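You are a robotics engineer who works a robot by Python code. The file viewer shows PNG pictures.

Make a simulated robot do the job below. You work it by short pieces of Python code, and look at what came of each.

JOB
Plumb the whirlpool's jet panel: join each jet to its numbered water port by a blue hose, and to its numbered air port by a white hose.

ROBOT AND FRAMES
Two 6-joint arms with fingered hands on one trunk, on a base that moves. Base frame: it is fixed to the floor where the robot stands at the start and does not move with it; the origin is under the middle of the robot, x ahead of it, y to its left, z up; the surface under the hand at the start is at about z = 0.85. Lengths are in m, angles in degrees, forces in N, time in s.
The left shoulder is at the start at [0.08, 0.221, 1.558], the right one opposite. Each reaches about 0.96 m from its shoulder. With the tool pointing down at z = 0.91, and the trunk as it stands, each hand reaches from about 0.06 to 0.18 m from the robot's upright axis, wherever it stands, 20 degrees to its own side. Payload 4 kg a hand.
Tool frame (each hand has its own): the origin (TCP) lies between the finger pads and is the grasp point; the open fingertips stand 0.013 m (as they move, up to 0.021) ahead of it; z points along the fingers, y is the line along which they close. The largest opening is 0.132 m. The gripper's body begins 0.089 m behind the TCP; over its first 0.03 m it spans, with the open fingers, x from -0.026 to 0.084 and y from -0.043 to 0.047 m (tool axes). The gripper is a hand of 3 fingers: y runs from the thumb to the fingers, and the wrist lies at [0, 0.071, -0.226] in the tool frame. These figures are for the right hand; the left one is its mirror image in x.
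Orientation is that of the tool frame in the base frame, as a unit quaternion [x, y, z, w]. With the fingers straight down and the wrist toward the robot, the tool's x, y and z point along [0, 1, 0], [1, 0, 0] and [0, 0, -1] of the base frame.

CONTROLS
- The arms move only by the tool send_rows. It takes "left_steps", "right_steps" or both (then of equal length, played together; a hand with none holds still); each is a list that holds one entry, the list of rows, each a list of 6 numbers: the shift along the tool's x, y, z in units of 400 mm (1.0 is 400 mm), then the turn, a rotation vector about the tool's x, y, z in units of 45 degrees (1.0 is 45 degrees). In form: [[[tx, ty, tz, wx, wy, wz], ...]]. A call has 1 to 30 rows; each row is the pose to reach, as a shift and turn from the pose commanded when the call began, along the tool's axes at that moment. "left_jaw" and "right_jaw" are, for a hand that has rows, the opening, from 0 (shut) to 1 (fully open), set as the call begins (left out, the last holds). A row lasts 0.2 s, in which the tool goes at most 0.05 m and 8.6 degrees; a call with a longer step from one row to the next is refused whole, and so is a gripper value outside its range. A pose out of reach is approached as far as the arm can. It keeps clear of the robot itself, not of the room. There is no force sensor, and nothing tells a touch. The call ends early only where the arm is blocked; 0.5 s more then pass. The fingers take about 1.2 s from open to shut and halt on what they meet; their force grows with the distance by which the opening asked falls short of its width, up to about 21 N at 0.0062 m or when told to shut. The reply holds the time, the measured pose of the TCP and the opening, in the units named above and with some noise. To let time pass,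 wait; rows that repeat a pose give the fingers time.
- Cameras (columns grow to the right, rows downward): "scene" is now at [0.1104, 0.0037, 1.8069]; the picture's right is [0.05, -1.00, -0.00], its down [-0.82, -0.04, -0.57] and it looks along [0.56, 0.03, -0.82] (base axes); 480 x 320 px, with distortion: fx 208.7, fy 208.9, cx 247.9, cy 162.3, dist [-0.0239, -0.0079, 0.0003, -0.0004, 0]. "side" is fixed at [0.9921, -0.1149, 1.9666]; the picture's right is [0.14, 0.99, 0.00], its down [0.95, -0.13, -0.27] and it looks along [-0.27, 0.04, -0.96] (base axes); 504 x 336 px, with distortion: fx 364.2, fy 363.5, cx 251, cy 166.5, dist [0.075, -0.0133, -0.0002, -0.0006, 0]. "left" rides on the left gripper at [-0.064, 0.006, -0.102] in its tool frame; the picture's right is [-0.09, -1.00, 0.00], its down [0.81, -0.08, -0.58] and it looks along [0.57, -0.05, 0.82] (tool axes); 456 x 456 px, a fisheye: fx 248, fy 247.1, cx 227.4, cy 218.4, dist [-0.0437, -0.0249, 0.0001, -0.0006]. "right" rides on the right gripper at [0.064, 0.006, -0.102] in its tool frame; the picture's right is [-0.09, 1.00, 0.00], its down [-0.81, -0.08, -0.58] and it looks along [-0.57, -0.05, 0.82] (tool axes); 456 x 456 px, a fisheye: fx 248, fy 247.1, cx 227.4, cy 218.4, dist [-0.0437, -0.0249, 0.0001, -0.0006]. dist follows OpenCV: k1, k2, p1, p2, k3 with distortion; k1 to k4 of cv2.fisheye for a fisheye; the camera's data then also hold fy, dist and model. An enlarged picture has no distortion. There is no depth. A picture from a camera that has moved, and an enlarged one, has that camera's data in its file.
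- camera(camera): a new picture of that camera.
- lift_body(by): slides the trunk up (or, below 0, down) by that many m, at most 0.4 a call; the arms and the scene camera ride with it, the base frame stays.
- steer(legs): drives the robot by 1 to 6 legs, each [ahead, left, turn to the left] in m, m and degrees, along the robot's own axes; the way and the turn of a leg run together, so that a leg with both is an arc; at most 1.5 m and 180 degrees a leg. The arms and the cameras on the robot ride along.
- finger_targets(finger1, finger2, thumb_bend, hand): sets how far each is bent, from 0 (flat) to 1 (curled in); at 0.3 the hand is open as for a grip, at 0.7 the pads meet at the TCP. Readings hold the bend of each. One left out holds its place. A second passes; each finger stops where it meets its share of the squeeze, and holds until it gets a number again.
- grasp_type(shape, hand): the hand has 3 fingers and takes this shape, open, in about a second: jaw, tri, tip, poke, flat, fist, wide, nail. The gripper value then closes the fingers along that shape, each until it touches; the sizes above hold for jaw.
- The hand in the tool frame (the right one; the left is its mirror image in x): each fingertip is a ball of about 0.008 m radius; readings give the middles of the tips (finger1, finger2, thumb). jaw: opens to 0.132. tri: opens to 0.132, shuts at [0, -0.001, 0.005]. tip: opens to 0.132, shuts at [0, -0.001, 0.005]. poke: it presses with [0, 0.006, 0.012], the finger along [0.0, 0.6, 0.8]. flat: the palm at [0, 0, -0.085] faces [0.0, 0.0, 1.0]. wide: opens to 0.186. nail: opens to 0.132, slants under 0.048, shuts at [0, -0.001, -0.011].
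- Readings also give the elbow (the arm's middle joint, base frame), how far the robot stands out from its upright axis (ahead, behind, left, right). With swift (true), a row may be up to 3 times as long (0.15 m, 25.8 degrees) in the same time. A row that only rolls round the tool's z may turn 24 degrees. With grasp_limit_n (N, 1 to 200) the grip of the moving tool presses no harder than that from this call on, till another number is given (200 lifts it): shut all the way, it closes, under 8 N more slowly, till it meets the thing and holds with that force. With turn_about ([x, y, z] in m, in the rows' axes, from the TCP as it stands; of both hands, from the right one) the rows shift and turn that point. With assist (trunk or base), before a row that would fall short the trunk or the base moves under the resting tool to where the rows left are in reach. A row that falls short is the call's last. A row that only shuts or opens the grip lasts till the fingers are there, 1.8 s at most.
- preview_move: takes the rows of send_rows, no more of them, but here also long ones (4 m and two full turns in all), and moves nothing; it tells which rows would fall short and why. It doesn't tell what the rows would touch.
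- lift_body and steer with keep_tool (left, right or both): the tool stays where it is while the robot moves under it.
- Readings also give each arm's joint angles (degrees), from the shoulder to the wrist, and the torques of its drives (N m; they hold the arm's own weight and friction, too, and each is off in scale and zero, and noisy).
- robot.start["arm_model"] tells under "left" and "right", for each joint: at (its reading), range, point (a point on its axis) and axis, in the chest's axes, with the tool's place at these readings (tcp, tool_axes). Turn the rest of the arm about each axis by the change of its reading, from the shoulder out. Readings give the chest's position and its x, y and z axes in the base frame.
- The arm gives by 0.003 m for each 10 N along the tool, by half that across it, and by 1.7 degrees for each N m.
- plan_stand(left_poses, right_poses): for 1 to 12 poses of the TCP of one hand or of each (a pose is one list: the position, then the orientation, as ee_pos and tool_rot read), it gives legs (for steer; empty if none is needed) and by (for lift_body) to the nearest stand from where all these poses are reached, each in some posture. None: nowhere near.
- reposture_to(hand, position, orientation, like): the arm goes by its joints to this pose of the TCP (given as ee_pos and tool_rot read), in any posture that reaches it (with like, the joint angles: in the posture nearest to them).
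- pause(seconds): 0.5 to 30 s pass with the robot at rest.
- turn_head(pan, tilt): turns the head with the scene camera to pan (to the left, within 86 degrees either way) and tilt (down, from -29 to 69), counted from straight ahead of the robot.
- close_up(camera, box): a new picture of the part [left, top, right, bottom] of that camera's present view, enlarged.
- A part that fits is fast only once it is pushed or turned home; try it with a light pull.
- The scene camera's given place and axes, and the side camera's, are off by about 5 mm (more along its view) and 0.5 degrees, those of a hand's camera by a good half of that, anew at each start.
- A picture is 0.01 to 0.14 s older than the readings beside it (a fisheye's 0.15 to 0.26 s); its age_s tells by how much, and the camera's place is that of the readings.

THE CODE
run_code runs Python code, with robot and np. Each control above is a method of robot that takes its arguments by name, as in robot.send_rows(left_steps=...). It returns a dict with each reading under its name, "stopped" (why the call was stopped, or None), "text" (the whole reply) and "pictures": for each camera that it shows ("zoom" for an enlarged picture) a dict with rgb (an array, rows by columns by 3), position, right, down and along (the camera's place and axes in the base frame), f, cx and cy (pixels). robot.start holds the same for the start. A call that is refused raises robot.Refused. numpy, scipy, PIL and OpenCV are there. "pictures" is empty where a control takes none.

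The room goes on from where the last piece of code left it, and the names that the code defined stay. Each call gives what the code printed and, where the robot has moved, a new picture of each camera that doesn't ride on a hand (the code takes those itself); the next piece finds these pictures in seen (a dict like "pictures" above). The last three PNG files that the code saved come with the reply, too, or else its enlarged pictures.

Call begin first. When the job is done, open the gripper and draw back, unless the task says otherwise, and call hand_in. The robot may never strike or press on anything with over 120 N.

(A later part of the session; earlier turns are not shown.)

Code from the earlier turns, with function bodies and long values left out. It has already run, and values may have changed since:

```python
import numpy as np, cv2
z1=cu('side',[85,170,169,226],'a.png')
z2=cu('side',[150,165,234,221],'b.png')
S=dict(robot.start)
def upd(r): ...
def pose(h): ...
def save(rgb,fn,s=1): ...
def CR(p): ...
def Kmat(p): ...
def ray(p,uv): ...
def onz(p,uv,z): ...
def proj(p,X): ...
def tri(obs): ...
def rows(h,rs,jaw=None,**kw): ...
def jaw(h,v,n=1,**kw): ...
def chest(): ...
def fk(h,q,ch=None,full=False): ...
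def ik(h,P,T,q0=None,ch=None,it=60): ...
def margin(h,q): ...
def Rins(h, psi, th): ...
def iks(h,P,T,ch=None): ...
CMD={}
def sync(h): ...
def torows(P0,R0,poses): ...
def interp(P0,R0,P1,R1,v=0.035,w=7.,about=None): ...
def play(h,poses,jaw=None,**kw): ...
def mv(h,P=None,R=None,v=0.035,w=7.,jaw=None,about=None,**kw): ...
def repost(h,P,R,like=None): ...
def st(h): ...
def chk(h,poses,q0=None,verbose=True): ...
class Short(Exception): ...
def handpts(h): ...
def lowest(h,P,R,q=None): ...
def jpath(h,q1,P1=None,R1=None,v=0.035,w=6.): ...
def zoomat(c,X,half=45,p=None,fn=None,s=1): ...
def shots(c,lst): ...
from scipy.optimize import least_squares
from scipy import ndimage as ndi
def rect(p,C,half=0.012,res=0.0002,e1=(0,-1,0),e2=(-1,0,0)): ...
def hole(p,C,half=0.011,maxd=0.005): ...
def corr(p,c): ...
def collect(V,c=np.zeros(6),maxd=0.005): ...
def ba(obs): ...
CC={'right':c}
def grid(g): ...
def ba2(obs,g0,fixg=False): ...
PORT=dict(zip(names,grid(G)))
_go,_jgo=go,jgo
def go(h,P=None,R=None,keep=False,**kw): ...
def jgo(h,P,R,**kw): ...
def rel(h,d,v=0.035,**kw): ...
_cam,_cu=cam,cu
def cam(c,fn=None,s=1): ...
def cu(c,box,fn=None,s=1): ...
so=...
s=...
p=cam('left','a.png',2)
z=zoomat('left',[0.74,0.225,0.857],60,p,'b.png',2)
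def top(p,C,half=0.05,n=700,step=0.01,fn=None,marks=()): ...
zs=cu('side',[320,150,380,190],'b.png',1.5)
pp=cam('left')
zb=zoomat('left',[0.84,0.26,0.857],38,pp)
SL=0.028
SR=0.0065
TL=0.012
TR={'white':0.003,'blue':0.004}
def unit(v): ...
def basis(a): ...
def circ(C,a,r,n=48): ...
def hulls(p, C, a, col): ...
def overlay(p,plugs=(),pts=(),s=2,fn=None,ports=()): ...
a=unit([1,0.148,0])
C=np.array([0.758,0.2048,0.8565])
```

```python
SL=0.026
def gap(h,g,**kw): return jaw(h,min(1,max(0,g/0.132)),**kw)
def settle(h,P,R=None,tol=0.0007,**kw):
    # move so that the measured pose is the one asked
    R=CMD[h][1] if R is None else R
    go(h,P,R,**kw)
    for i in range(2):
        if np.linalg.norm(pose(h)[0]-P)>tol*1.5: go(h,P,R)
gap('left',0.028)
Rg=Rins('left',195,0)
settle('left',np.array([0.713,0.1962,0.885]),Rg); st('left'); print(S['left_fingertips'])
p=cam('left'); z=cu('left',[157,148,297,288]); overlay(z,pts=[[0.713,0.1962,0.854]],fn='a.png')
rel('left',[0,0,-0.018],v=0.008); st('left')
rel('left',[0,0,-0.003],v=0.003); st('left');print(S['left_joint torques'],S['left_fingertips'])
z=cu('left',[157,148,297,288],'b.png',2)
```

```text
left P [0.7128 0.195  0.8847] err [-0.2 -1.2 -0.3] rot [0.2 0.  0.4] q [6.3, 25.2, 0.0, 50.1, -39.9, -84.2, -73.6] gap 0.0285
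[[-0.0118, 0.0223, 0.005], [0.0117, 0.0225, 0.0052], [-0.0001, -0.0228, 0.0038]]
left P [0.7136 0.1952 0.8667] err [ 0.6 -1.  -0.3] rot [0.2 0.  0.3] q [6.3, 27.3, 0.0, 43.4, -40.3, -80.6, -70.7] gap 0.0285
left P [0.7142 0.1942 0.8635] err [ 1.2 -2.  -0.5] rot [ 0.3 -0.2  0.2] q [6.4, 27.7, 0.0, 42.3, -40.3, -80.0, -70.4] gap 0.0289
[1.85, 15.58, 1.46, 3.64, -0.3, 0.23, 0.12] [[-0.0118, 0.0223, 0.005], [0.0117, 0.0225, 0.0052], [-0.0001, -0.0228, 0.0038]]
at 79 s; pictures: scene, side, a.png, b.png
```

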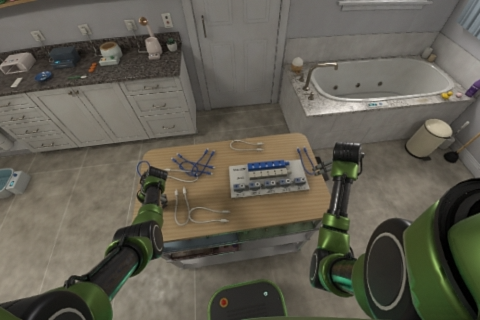

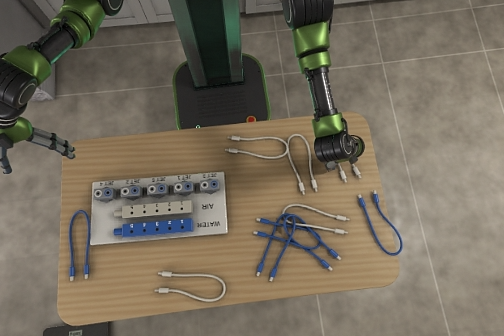

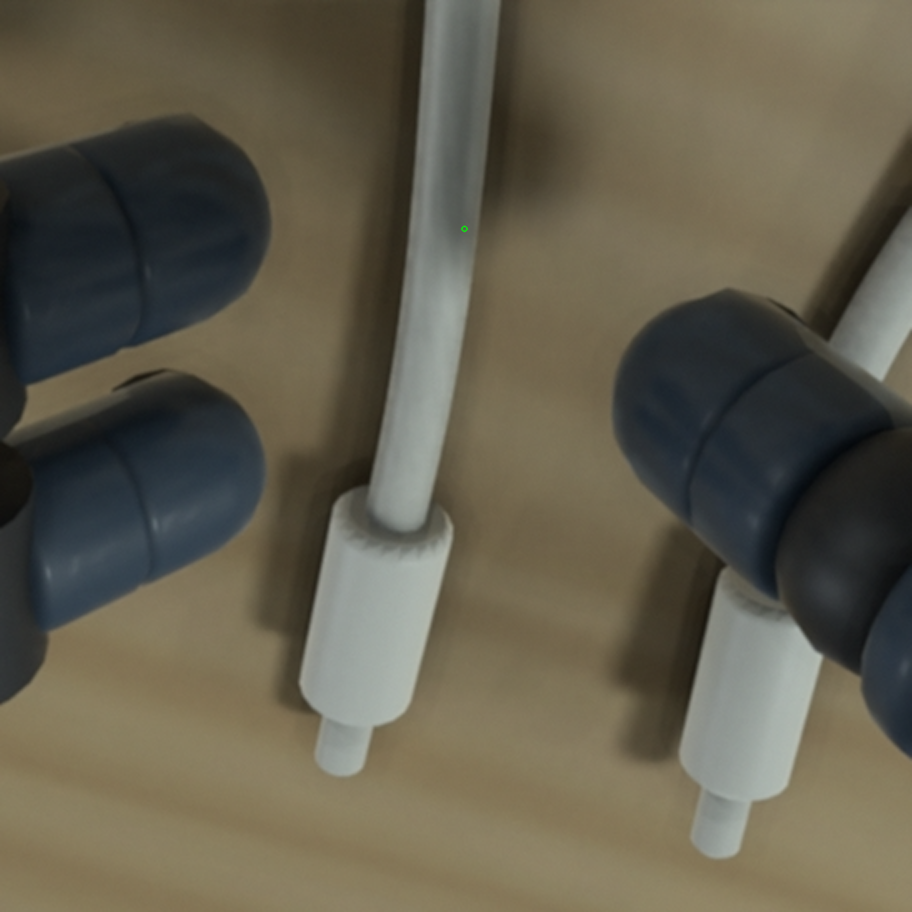

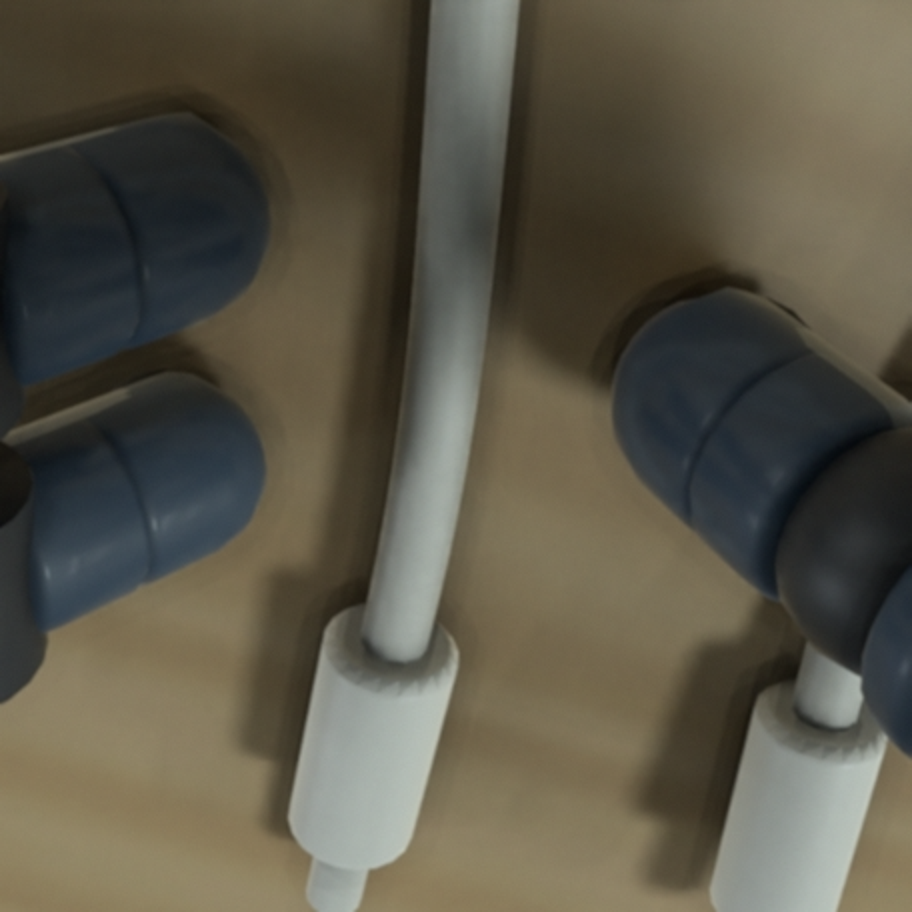

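```python
def tq(h): return np.array(S[h+'_joint torques'])
t0=tq('left')
for i in range(4):
    rel('left',[0,0,-0.001],v=0.003); t=tq('left'); print(CMD['left'][0][2].round(4),pose('left')[0],t,S['left_fingertips'])
    if t[1]<t0[1]-1.5: break
z=cu('left',[157,148,297,288],'b.png',2)
```

```text
0.863 [0.7143 0.194  0.8633] [ 1.19 14.19  1.2   2.63 -0.23  0.27  0.1 ] [[-0.0118, 0.0223, 0.005], [0.0117, 0.0225, 0.0052], [-0.0001, -0.0228, 0.0038]]
0.862 [0.7142 0.1944 0.8635] [ 1.69 13.75  1.14  2.37 -0.38  0.31  0.22] [[-0.0118, 0.0223, 0.005], [0.0117, 0.0225, 0.0052], [0.0005, -0.0223, 0.0033]]
at 80 s; pictures: scene, side, b.png
```

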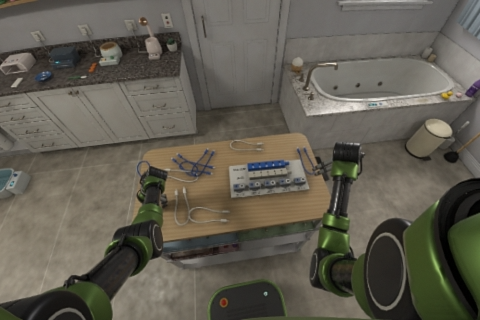

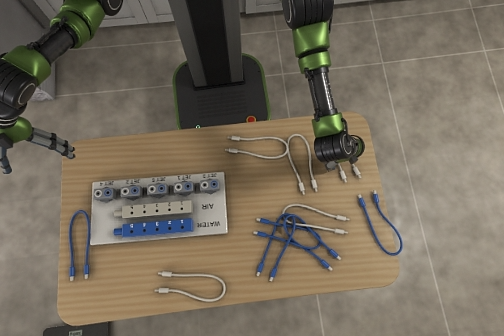

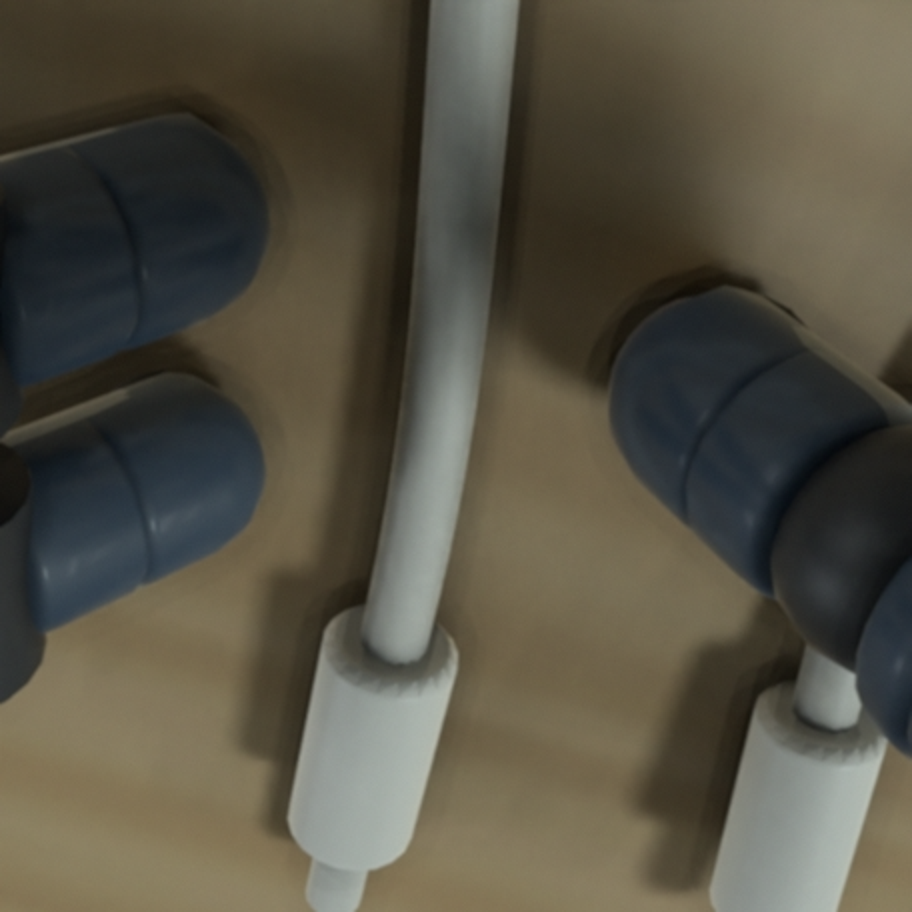

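```python
rel('left',[0,0,0.0017],v=0.003)
jaw('left',0,grasp_limit_n=6); st('left'); print(S['left_fingertips'])
z=cu('left',[157,148,297,288],'a.png',1.5)
rel('left',[0,0,0.03],v=0.008); st('left'); print(S['left_fingertips'])
p=cam('left','b.png',2)
cu('side',[300,105,400,195],'c.png',1.5);
```

```text
left P [0.7153 0.196  0.8644] err [ 2.3 -0.2  0.7] rot [ 0.4 -0.2  0.3] q [6.4, 27.7, 0.0, 42.3, -40.4, -80.1, -70.3] gap 0.01
[[-0.013, 0.0131, 0.005], [0.012, 0.0125, 0.0051], [0.0005, -0.0153, 0.004]]
left P [0.7133 0.1954 0.894 ] err [ 0.3 -0.8  0.3] rot [ 0.3 -0.2  0.3] q [6.3, 24.6, 0.0, 52.6, -39.8, -85.5, -74.9] gap 0.0001
[[-0.012, 0.0057, 0.0059], [0.0117, 0.006, 0.0071], [0.0003, -0.0118, 0.0068]]
at 83 s; pictures: scene, side, a.png, b.png, c.png
```

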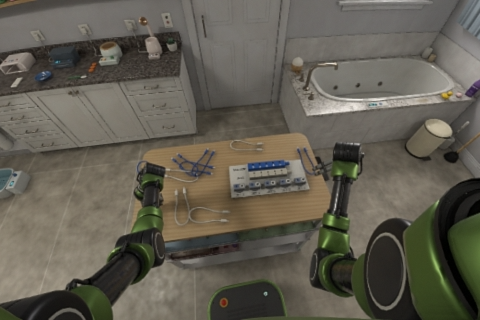

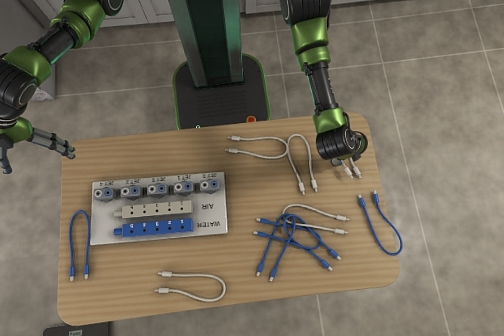

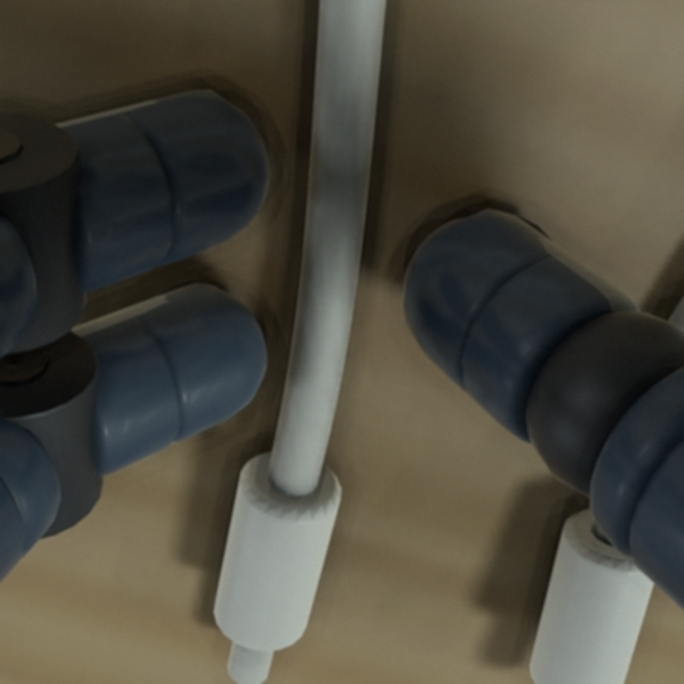

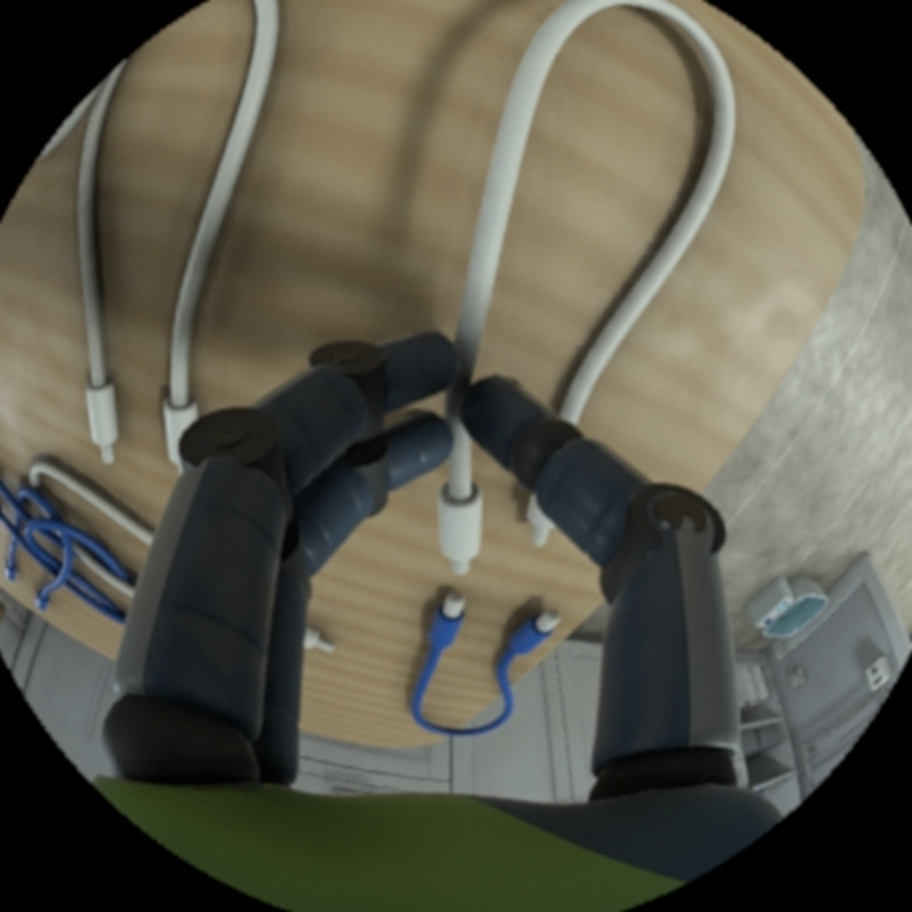

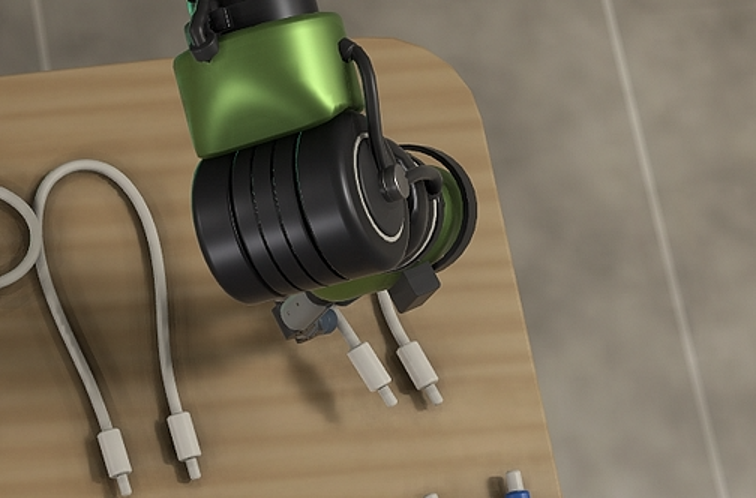

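```python
jgo('left',[0.68,0.17,1.03],Rins('left',190,15),zmin=0.86,v=0.02) if False else go('left',[0.70,0.17,1.03],Rins('left',190,15),v=0.02)
st('left'); print(S['left_fingertips'])
upd(robot.turn_head(pan=5,tilt=52))
p=cam('left','a.png',1.5)
zoomat('scene',[0.68,0.17,0.98],45,fn='b.png',2)
zoomat('side',[0.68,0.17,0.98],60,fn='c.png',1.5);
```

```text
Traceback (most recent call last):
  File "code23", line 5
    zoomat('scene',[0.68,0.17,0.98],45,fn='b.png',2)
                                                   ^
SyntaxError: positional argument follows keyword argument
at 83 s; pictures: none, as the robot has not moved
```

```python
go('left',[0.70,0.17,1.03],Rins('left',190,15),v=0.02)
st('left'); print(S['left_fingertips'])
upd(robot.turn_head(pan=5,tilt=52))
p=cam('left','a.png',1.5)
zoomat('scene',[0.68,0.17,0.98],45,fn='b.png',s=2)
zoomat('side',[0.68,0.17,0.98],60,fn='c.png',s=1.5);
```

```text
left P [0.7012 0.1707 1.0294] err [ 1.2  0.7 -0.6] rot [ 0.1  0.1 -0.2] q [2.9, 9.1, 0.0, 96.4, -41.6, -94.7, -85.3] gap 0.0001
[[-0.0116, 0.0071, 0.0061], [0.0117, 0.006, 0.0071], [0.0003, -0.0118, 0.0068]]
at 87 s; pictures: scene, side, a.png, b.png, c.png
```

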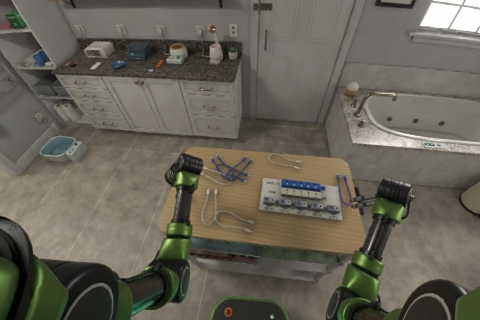

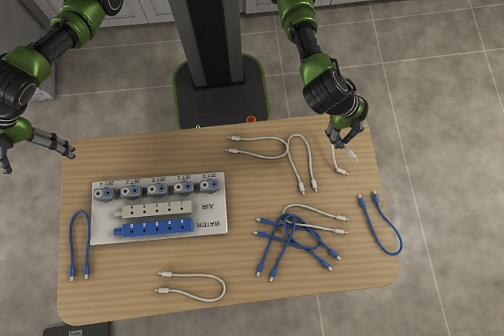

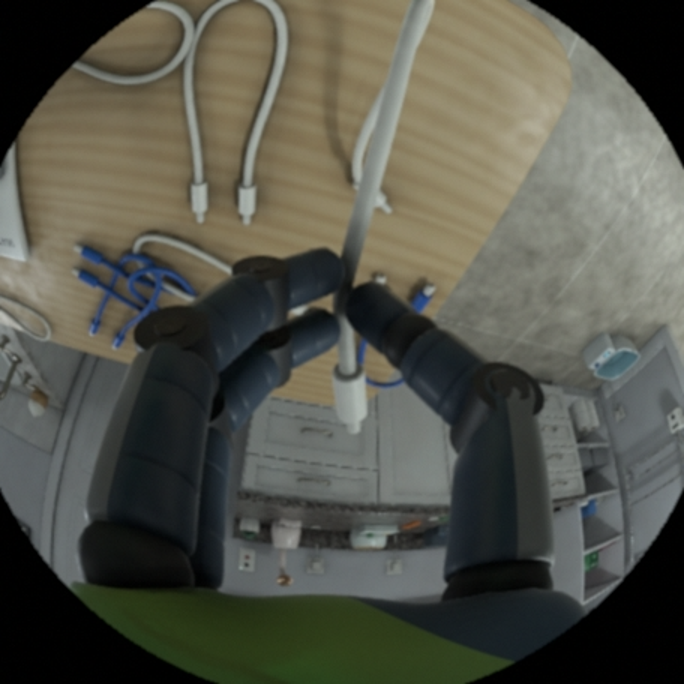

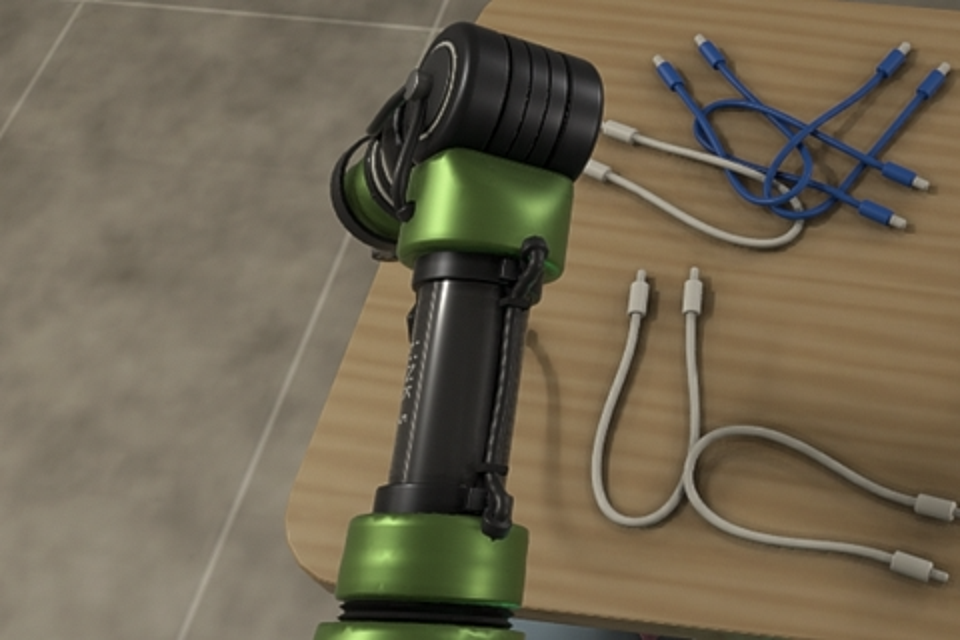

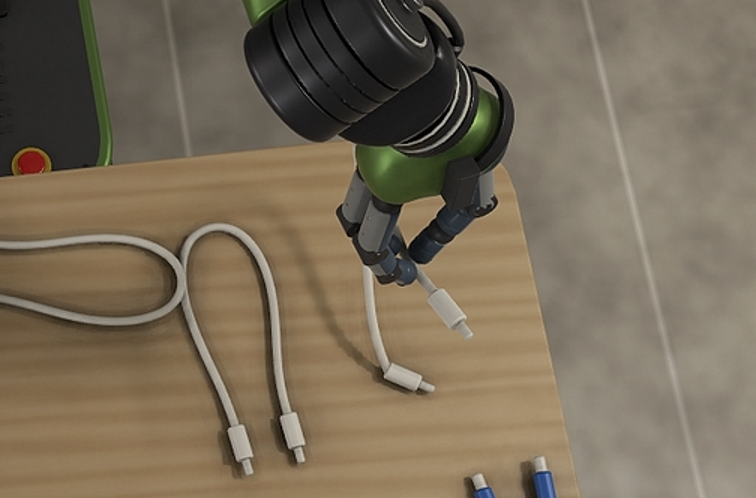

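```python
ps=jgo('right',[0.68,-0.08,1.03],Rins('right',250,35),q0=[-10,5,0,100,0,-60,-130],dry=True)
jgo('right',[0.68,-0.08,1.03],Rins('right',250,35),q0=[-10,5,0,100,0,-60,-130]); st('right')
p=cam('right'); save(p['rgb'][::-1,::-1].copy(),'a.png',2)
```

```text
jgo [ -29.    3.    0.   98.  -14.  -52. -114.] n 17 low 1.006 box [ 0.6788 -0.573   1.03  ] [ 0.7435 -0.08    1.0786]
right P [ 0.6766 -0.0822  1.0325] err [-3.4 -2.2  2.5] rot [0.1 0.1 0.1] q [-29.0, 2.3, 0.0, 99.6, -14.2, -52.5, -114.4] gap 0.1318
at 92 s; pictures: scene, side, a.png
```

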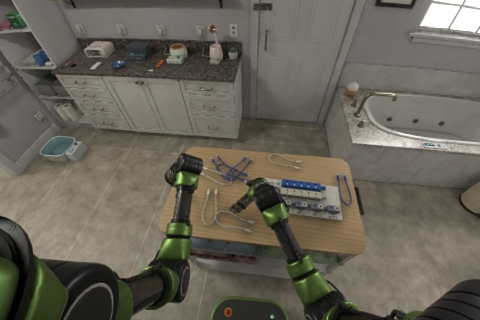

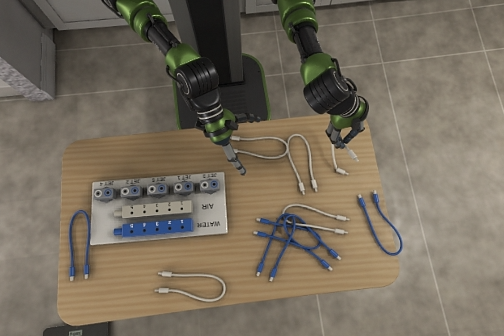

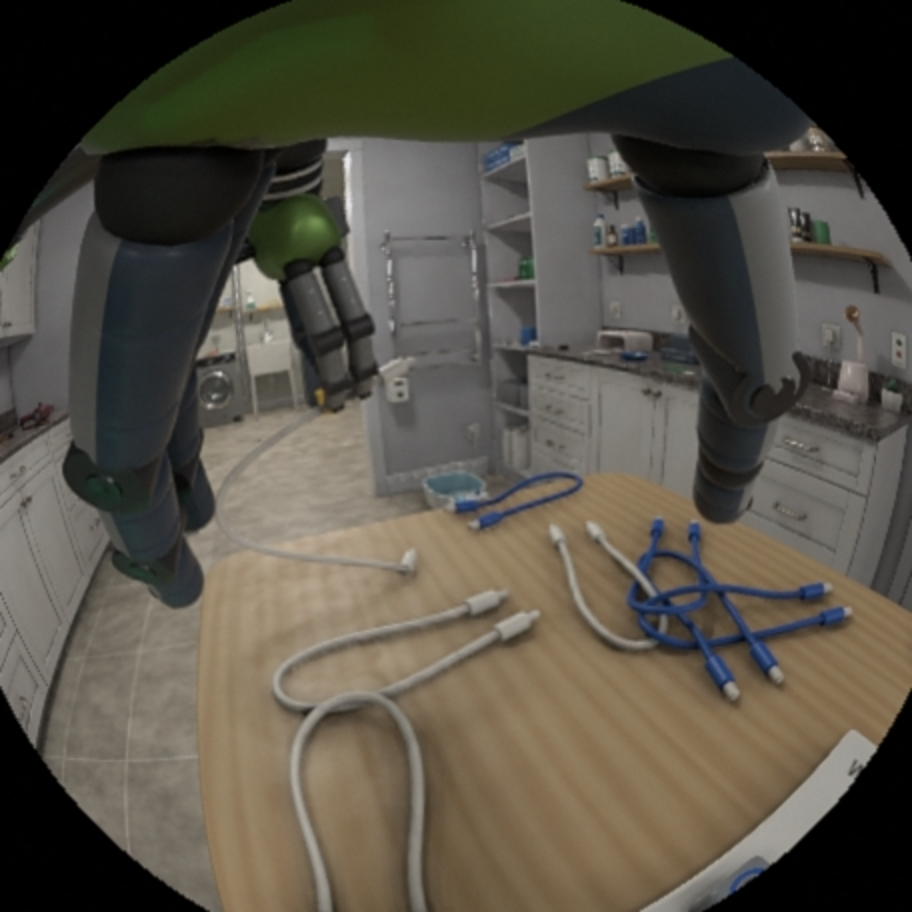

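```python
def up(z,fn,s=1.5): save(z['rgb'][::-1,::-1].copy(),fn,s)
z=cu('right',[215,140,295,220]); up(z,'a.png')
z=cu('right',[235,230,315,310]); up(z,'b.png')
zoomat('side',[0.73,0.22,0.9],28,fn='c.png',s=1.5);
```

```text
at 92 s; pictures: a.png, b.png, c.png
```

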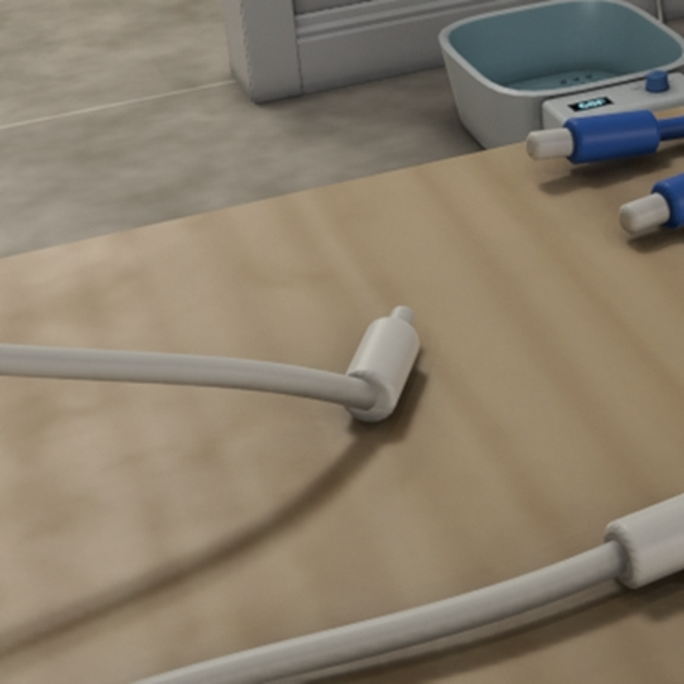

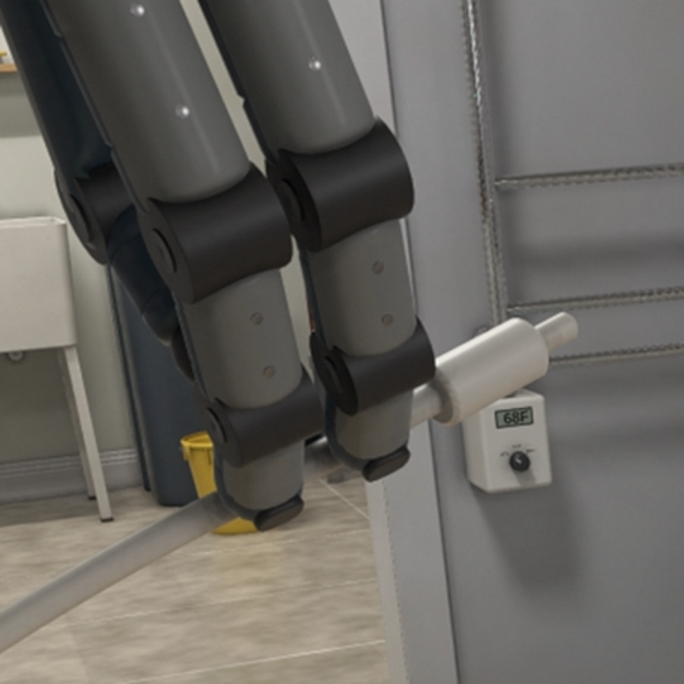

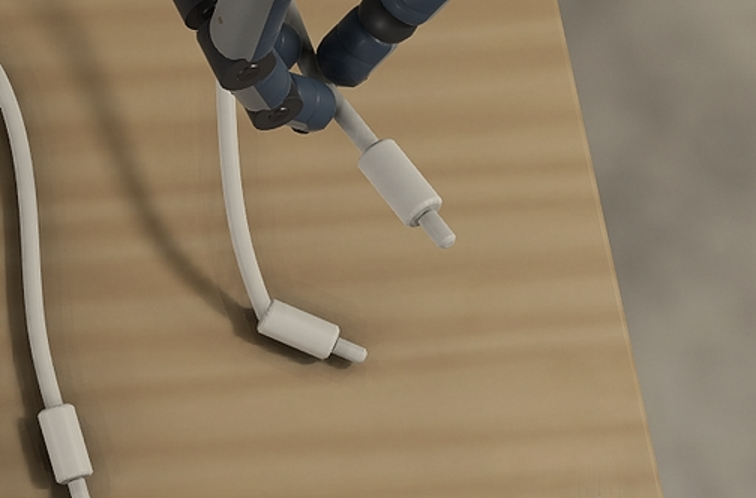

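```python
go('left',[0.68,0.15,1.17],Rins('left',180,25),v=0.02); st('left')
upd(robot.pause(seconds=2))
p=cam('right'); save(p['rgb'][::-1,::-1].copy(),'a.png',2)
zoomat('side',[0.66,0.15,1.0],60,fn='c.png',s=1.5);
```

```text
left P [0.6766 0.1487 1.1691] err [-3.4 -1.3 -0.9] rot [-0.  -0.2  0.1] q [1.3, 5.4, 0.0, 123.6, -40.1, -99.9, -99.8] gap 0.0001
at 97 s; pictures: scene, side, a.png, c.png
```

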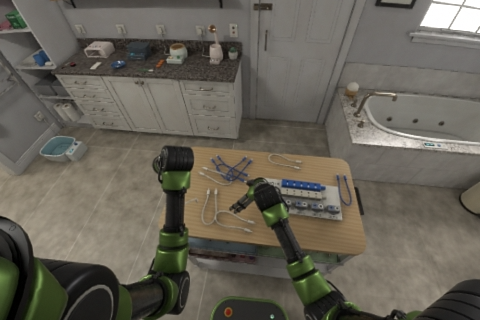

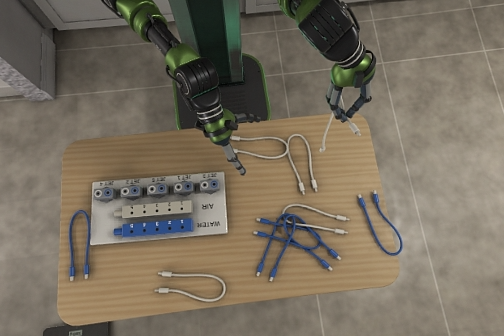

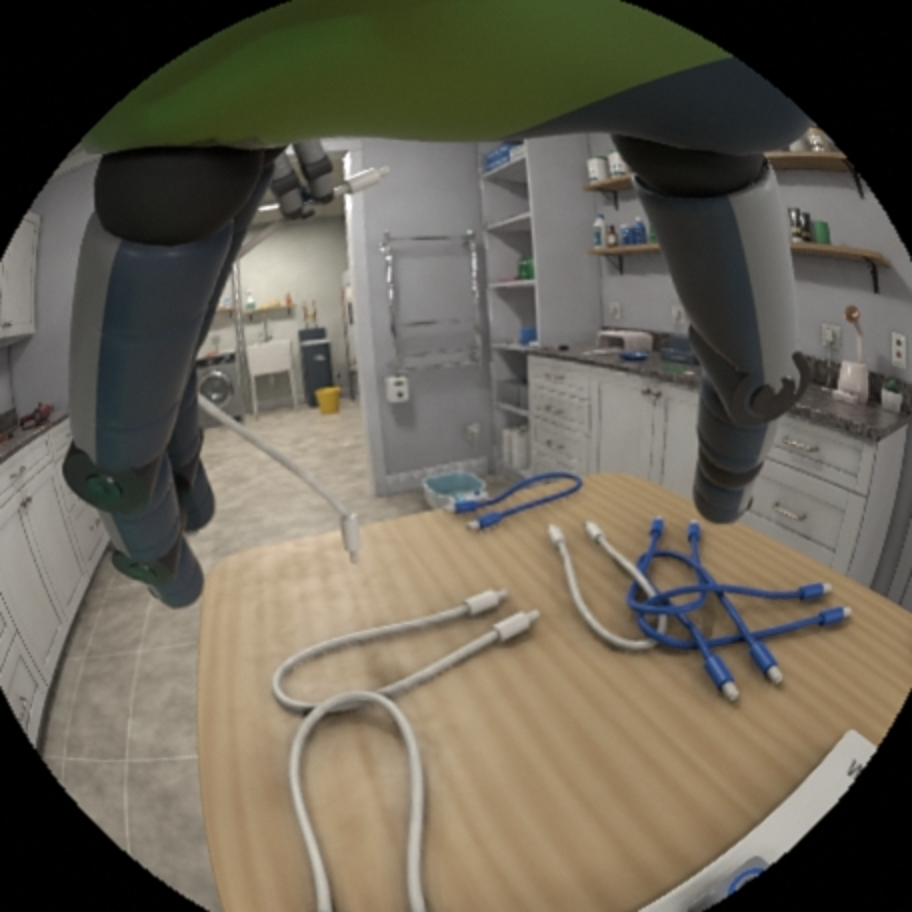

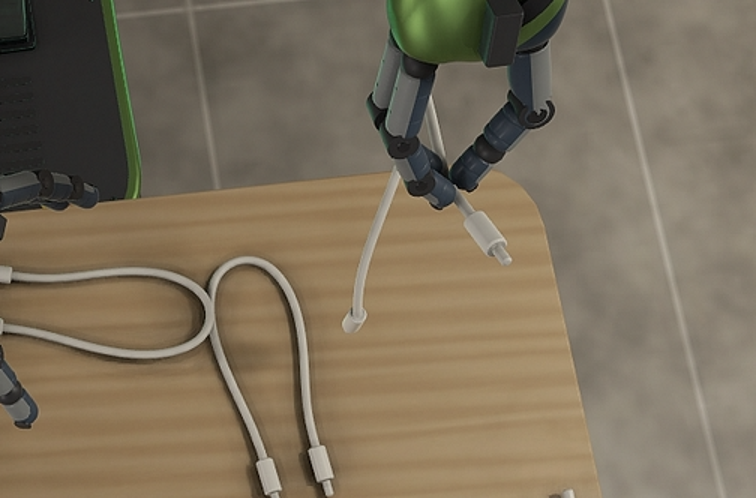

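```python
def flip(u,s,n=456): return ((n*s-1-np.array(u,float))+.5)/s-.5
def px(u,s): return (np.array(u,float)+.5)/s-.5
zs=zoomat('side',[0.66,0.15,1.0],60)
X,r=tri([(p,flip((350,518),2)),(zs,px((357,316),1.5))]); print(X,r,X-pose('left')[0])
for psi,th in [(180,25),(150,25),(135,25),(135,40),(120,40)]:
    q,e=ik('left',np.array([0.78,-0.28,1.17]),Rins('left',psi,th)); print(psi,th,q.round(),e.round(4))
for psi,th in [(240,30),(250,30),(260,30)]:
    q,e=ik('right',np.array([0.80,-0.31,0.93]),Rins('right',psi,th)); print(psi,th,q.round(),e.round(4))
```

```text
[0.6885 0.1373 0.9397] [0.001 0.001] [ 0.0114 -0.011  -0.2295]
180 25 [ -42.   45.    0.   61.  -48. -112.  -55.] 0.0
150 25 [-39.  35.   0.  78. -43. -94. -83.] 0.0
135 25 [-37.  32.   0.  83. -36. -86. -96.] 0.0
135 40 [-36.  23.   0.  92. -35. -74. -87.] 0.0
120 40 [ -31.   22.    0.   94.  -21.  -66. -104.] 0.0
240 30 [   0.   15.    0.   68.    1.  -34. -139.] 0.0
250 30 [   2.   17.    0.   65.   17.  -35. -161.] 0.0
260 30 [   4.   20.    0.   60.   30.  -39. -172.] 0.0416
at 97 s; pictures: 207_zoom.png
```

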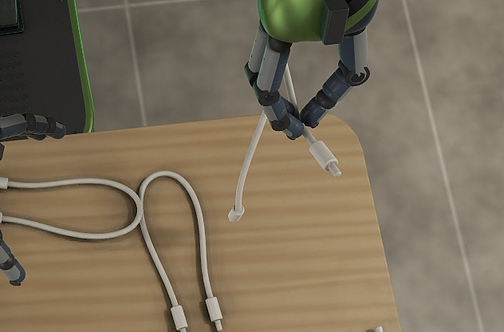

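```python
jgo('right',[0.76,-0.38,1.0],Rins('right',240,28)); gap('right',0.05)
go('right',PORT['A1']+[-0.025,-0.045,0.03],Rins('right',240,28)); st('right')
go('left',[0.68,0.12,1.20],Rins('left',160,25),v=0.02,w=4)
go('left',[0.79,-0.275,1.195],Rins('left',135,25),v=0.02,w=4); st('left')
upd(robot.pause(seconds=2))
p=cam('right'); save(p['rgb'][::-1,::-1].copy(),'a.png',2)
zs=zoomat('side',PORT['A1']+[0,0,0.04],40,fn='b.png',s=1.5)
pl=cam('left','c.png',1.5)
```

```text
right P [ 0.7736 -0.3431  0.9238] err [-1.5703 -1.5715 -1.2869] rot [ 0.1 -0.   0.1] q [3.7, 10.2, 0.0, 74.1, 3.7, -36.8, -145.3] gap 0.0502
left P [ 0.7899 -0.2732  1.1947] err [-0.1  1.8 -0.3] rot [-0.4  0.  -0.1] q [-35.5, 33.4, 0.0, 86.1, -35.2, -88.2, -99.3] gap 0.0001
at 112 s; pictures: scene, side, a.png, b.png, c.png
```

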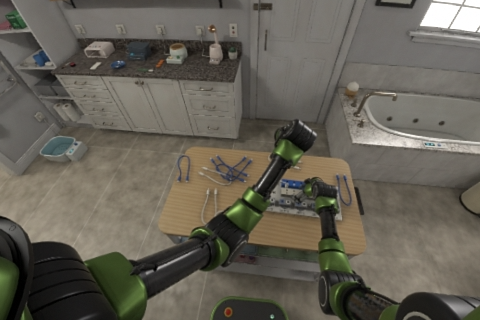

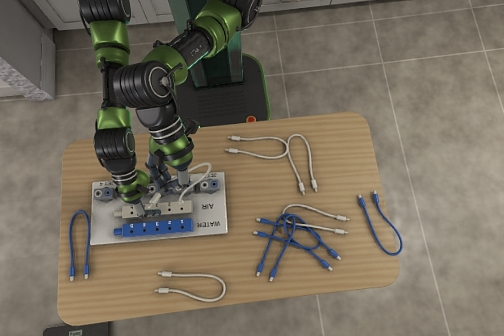

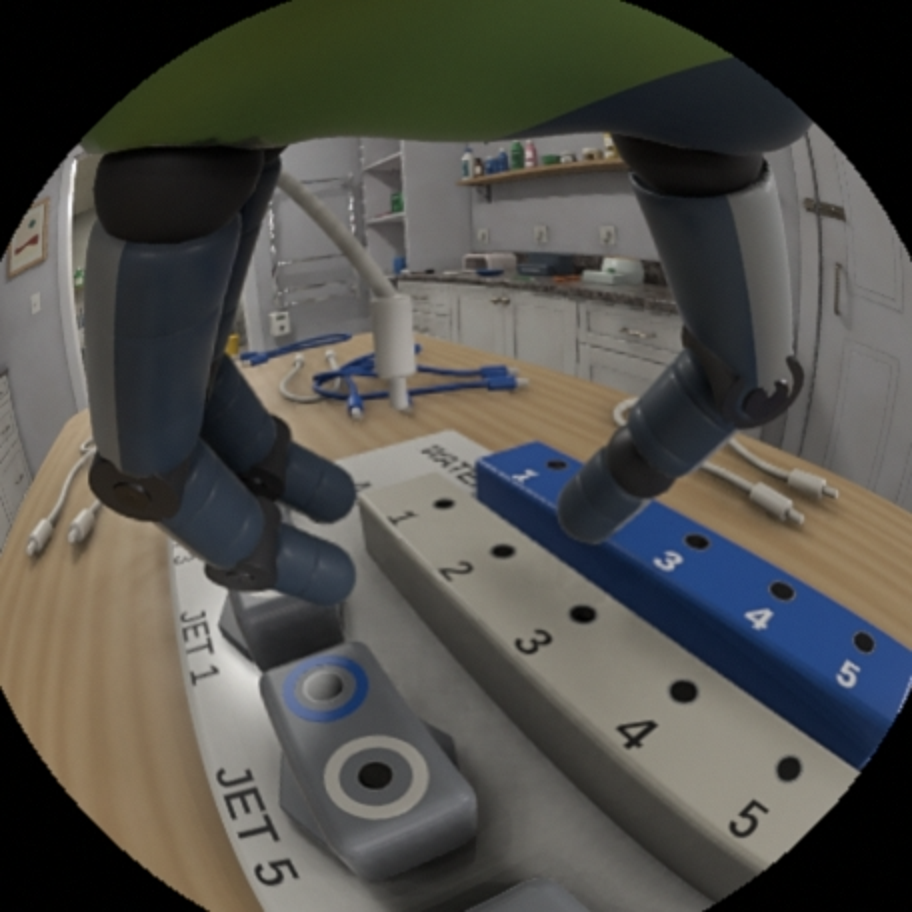

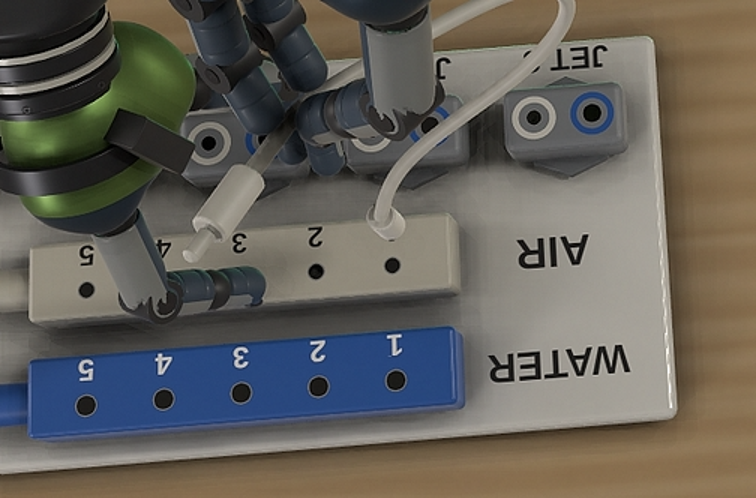

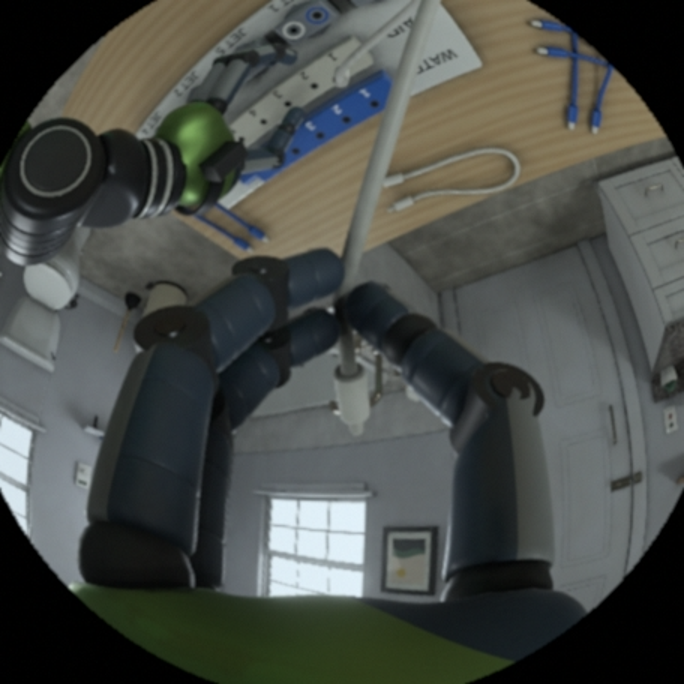

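```python
def virt(p,X,half=0.04,n=640,upv=(0,0,1)):
    o=np.array(p['position']); al=unit(np.array(X)-o); D=np.linalg.norm(np.array(X)-o)
    upv=np.array(upv,float)
    if abs(al@upv)>0.9: upv=np.array([1.,0,0])
    r=unit(np.cross(al,upv)); d=np.cross(al,r); f=n/2*D/half; c=(n-1)/2
    g=(np.arange(n)-c)/f; P=o+al+g[None,:,None]*r+g[:,None,None]*d
    uv=projf(p,P.reshape(-1,3)).reshape(n,n,2).astype(np.float32)
    return dict(position=o,right=r,down=d,along=al,f=f,cx=c,cy=c,rgb=cv2.remap(p['rgb'],uv[...,0],uv[...,1],cv2.INTER_CUBIC),sc=f/p['f'])
_proj=proj
def proj(p,X):
    if p.get('model'): return _proj(p,X)
    c=(np.atleast_2d(np.array(X,float))-p['position'])@CR(p); uv=c[:,:2]/c[:,2:]*p['f']+[p['cx'],p['cy']]
    return uv if len(uv)>1 else uv[0]
projf=proj
def look(c,X,half=0.04,n=640,fn=None):
    p=cam(c); X=np.array(X,float); v=virt(p,X,half,16)
    cs=np.array([X+half*(a*v['right']+b*v['down']) for a in(-1,0,1) for b in(-1,0,1)]); u=proj(p,cs); H,W=p['rgb'].shape[:2]
    lo=np.clip(u.min(0),0,[W-12,H-12]); hi=np.clip(u.max(0),lo+12,[W,H])
    z=cu(c,[lo[0],lo[1],hi[0],hi[1]]); v=virt(z,X,half,n); v['name']=c
    if fn: save(v['rgb'],fn)
    return v
def sdist(H,pts):
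    out=[]
    for h in H:
        A=h;B=np.roll(h,-1,0);E=B-A;L=np.linalg.norm(E,axis=1);k=L>1e-6;A=A[k];E=E[k]/L[k,None]
        N=np.c_[E[:,1],-E[:,0]]
        if ((A-h.mean(0))*N).sum()<0: N=-N
        out.append((pts@N.T-(A*N).sum(1)).max(1))
    return np.min(out,0)
def hulls(p,C,a,col):
    ch=0.0012
    s=np.vstack([circ(C+a*t,a,r) for t,r in((-SL/2,SR-ch),(-SL/2+ch,SR),(SL/2-ch,SR),(SL/2,SR-ch))])
    t=np.vstack([circ(C+a*t,a,r) for t,r in((SL/2,TR[col]),(SL/2+TL-ch,TR[col]),(SL/2+TL,TR[col]-ch))])
    out=[]
    for x in(s,t):
        u=proj(p,x); out.append(u[cv2.convexHull(u.astype(np.float32),returnPoints=False).ravel()])
    return out
def edges(v,C,a,col,rng,mask=None,notip=False):
    H=hulls(v,C,a,col); mm=v['f']/np.linalg.norm(C-v['position'])/1000
    pts=[];ns=[]
    for i,h in enumerate(H):
        if i==1 and notip: continue
        hh=np.vstack([h,h[:1]]); s=np.r_[0,np.cumsum(np.linalg.norm(np.diff(hh,axis=0),axis=1))]
        t=np.arange(0,s[-1],0.8*mm); P=np.c_[np.interp(t,s,hh[:,0]),np.interp(t,s,hh[:,1])]
        T=np.roll(P,-1,0)-np.roll(P,1,0); N=np.c_[T[:,1],-T[:,0]]; N/=np.linalg.norm(N,axis=1)[:,None]
        if ((P-P.mean(0))*N).sum()<0: N=-N
        k=sdist([H[1-i]],P)>0.7*mm
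        k&=np.linalg.norm(P-proj(v,C-a*SL/2),axis=1)>4.2*mm
        if mask is not None: k&=mask(v,P)
        pts.append(P[k]);ns.append(N[k])
    P=np.vstack(pts);N=np.vstack(ns)
    if 'lab' not in v: v['lab']=ndi.gaussian_filter(cv2.cvtColor(v['rgb'],cv2.COLOR_RGB2LAB).astype(np.float32)*np.float32([1,2,2]),(0.15*mm,0.15*mm,0))
    o=np.arange(-rng-0.3,rng+0.31,0.1)*mm; Q=(P[:,None]+o[None,:,None]*N[:,None]).astype(np.float32)
    I=cv2.remap(v['lab'],Q[...,0],Q[...,1],cv2.INTER_LINEAR,borderMode=cv2.BORDER_REPLICATE)
    g=np.linalg.norm(I[:,6:]-I[:,:-6],axis=2); o=o[3:-3]
    sc=np.minimum(g,40+0.15*g)*np.exp(-0.5*(o/(rng*mm))**2); j=sc.argmax(1); gm=g[np.arange(len(j)),j]
    k=(gm>5)&(j>0)&(j<len(o)-1)
    return (P+o[j][:,None]*N)[k],np.minimum(gm[k]/20,1),mm
def fit(vs,C,a,col,rngs=(2.5,1.5,1.0,0.7),sa=None,sC=0.02,mask=None,notip=False):
    C=np.array(C,float);a=unit(a);C0=C.copy();a0=a.copy()
    for rng in rngs:
        E=[edges(v,C,a,col,rng,mask,notip) for v in vs]; e1,e2=basis(a)
        def un(x): return C+x[:3]/1000,unit(a+(x[3]*e1+x[4]*e2)/20)
        def f(x):
            c,b=un(x); r=[sdist(hulls(v,c,b,col),e[0])/e[2]*e[1] for v,e in zip(vs,E) if len(e[0])]
            return np.r_[np.concatenate(r),(c-C0)/sC*0.3,(b-a0)/np.radians(sa or 30)*0.3]
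        s=least_squares(f,np.zeros(5),loss='cauchy',f_scale=0.25*max(1,rng),diff_step=None,max_nfev=25); C,a=un(s.x)
    q=[(len(e[0]),round(float(np.median(np.abs(sdist(hulls(v,C,a,col),e[0])/e[2]))),2)) for v,e in zip(vs,E) if len(e[0])]
    return C,a,q
def show(vs,plugs=(),fn='a.png',**kw): save(np.hstack([overlay(v,plugs,s=1,**kw) for v in vs]),fn)
X,r=tri([(p,flip((393,297),2)),(zs,px((381,215),1.5))]); print(X,r)
DN=np.array([0,0,-1.])
vs=[look('right',X+DN*0.03),look('side',X+DN*0.03)]
C,a,q=fit(vs,X+DN*0.013,DN,'white'); print(C,a,q)
show(vs,[(C,a,'white')],ports=['A1','A2'])
```

```text
[ 0.7909 -0.2874  0.9689] [0.0004 0.0004]
[ 0.7902 -0.2866  0.9568] [-0.0167 -0.033  -0.9993] [(104, 0.08), (45, 0.2)]
at 112 s; pictures: a.png
```

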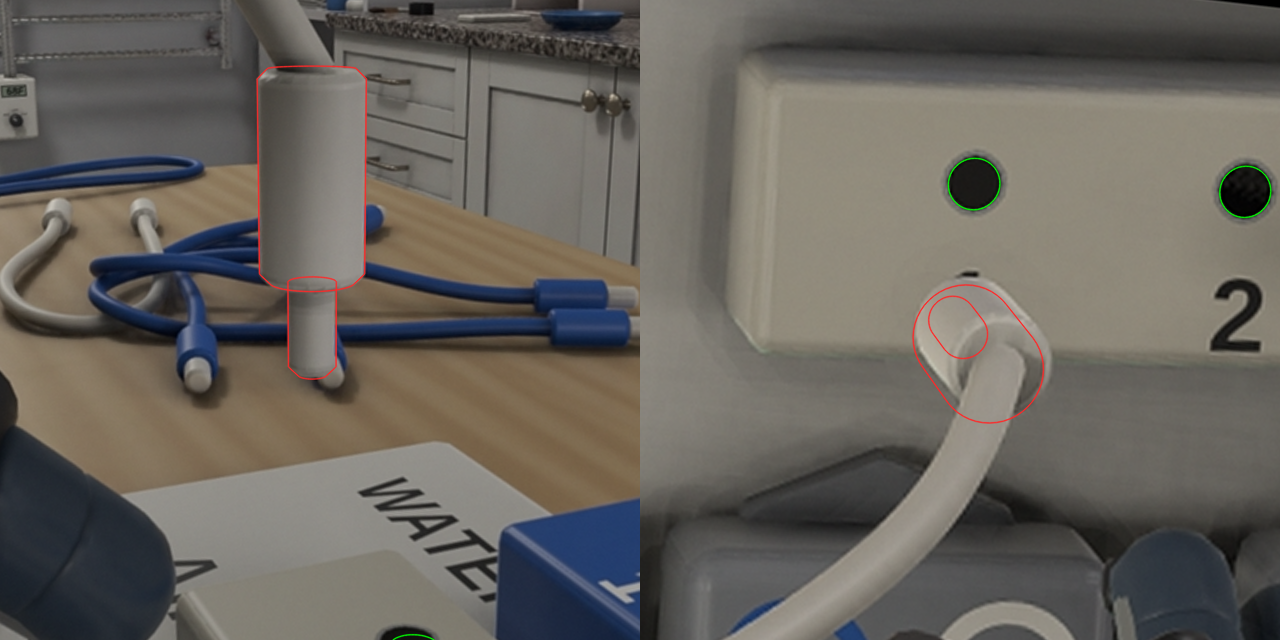

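```python
TIP=SL/2+TL
d=PORT['A1']+[0,0,0.004]-(C+a*TIP); print(d)
sync('left'); rel('left',d,v=0.006); upd(robot.pause(seconds=2)); C=C+d
for i in range(3):
    vs=[look('right',C+DN*0.012,0.035),look('side',C+DN*0.012,0.035)]
    C,a,q=fit(vs,C,DN,'white',sa=5); print(C,a,q,'tip-port',((C+a*TIP-PORT['A1'])*1000).round(1))
    h=hole(vs[0],PORT['A1']); print(None if h is None else ((h[0]-PORT['A1'])*1000,h[1]))
    upd(robot.pause(seconds=0.7))
show(vs,[(C,a,'white')],ports=['A1','A2'])
```

```text
[ 0.0104 -0.0091 -0.0327]
[ 0.7994 -0.2958  0.9244] [-0.0169 -0.0342 -0.9993] [(95, 0.11), (46, 0.3)] tip-port [-1.2 -0.1  4.4]
(array([ 0.1694,  2.1698, -0.    ]), np.float64(3.663324282875953))
[ 0.7994 -0.2956  0.9245] [-0.0193 -0.039  -0.9991] [(94, 0.11), (45, 0.22)] tip-port [-1.2 -0.1  4.4]
(array([ 0.1591,  2.2452, -0.    ]), np.float64(3.689299490854448))
[ 0.7995 -0.2956  0.9245] [-0.0194 -0.0375 -0.9991] [(94, 0.12), (44, 0.31)] tip-port [-1.2 -0.   4.4]
(array([ 0.1803,  2.2552, -0.    ]), np.float64(3.687573502694087))
at 118 s; pictures: scene, side, a.png
```

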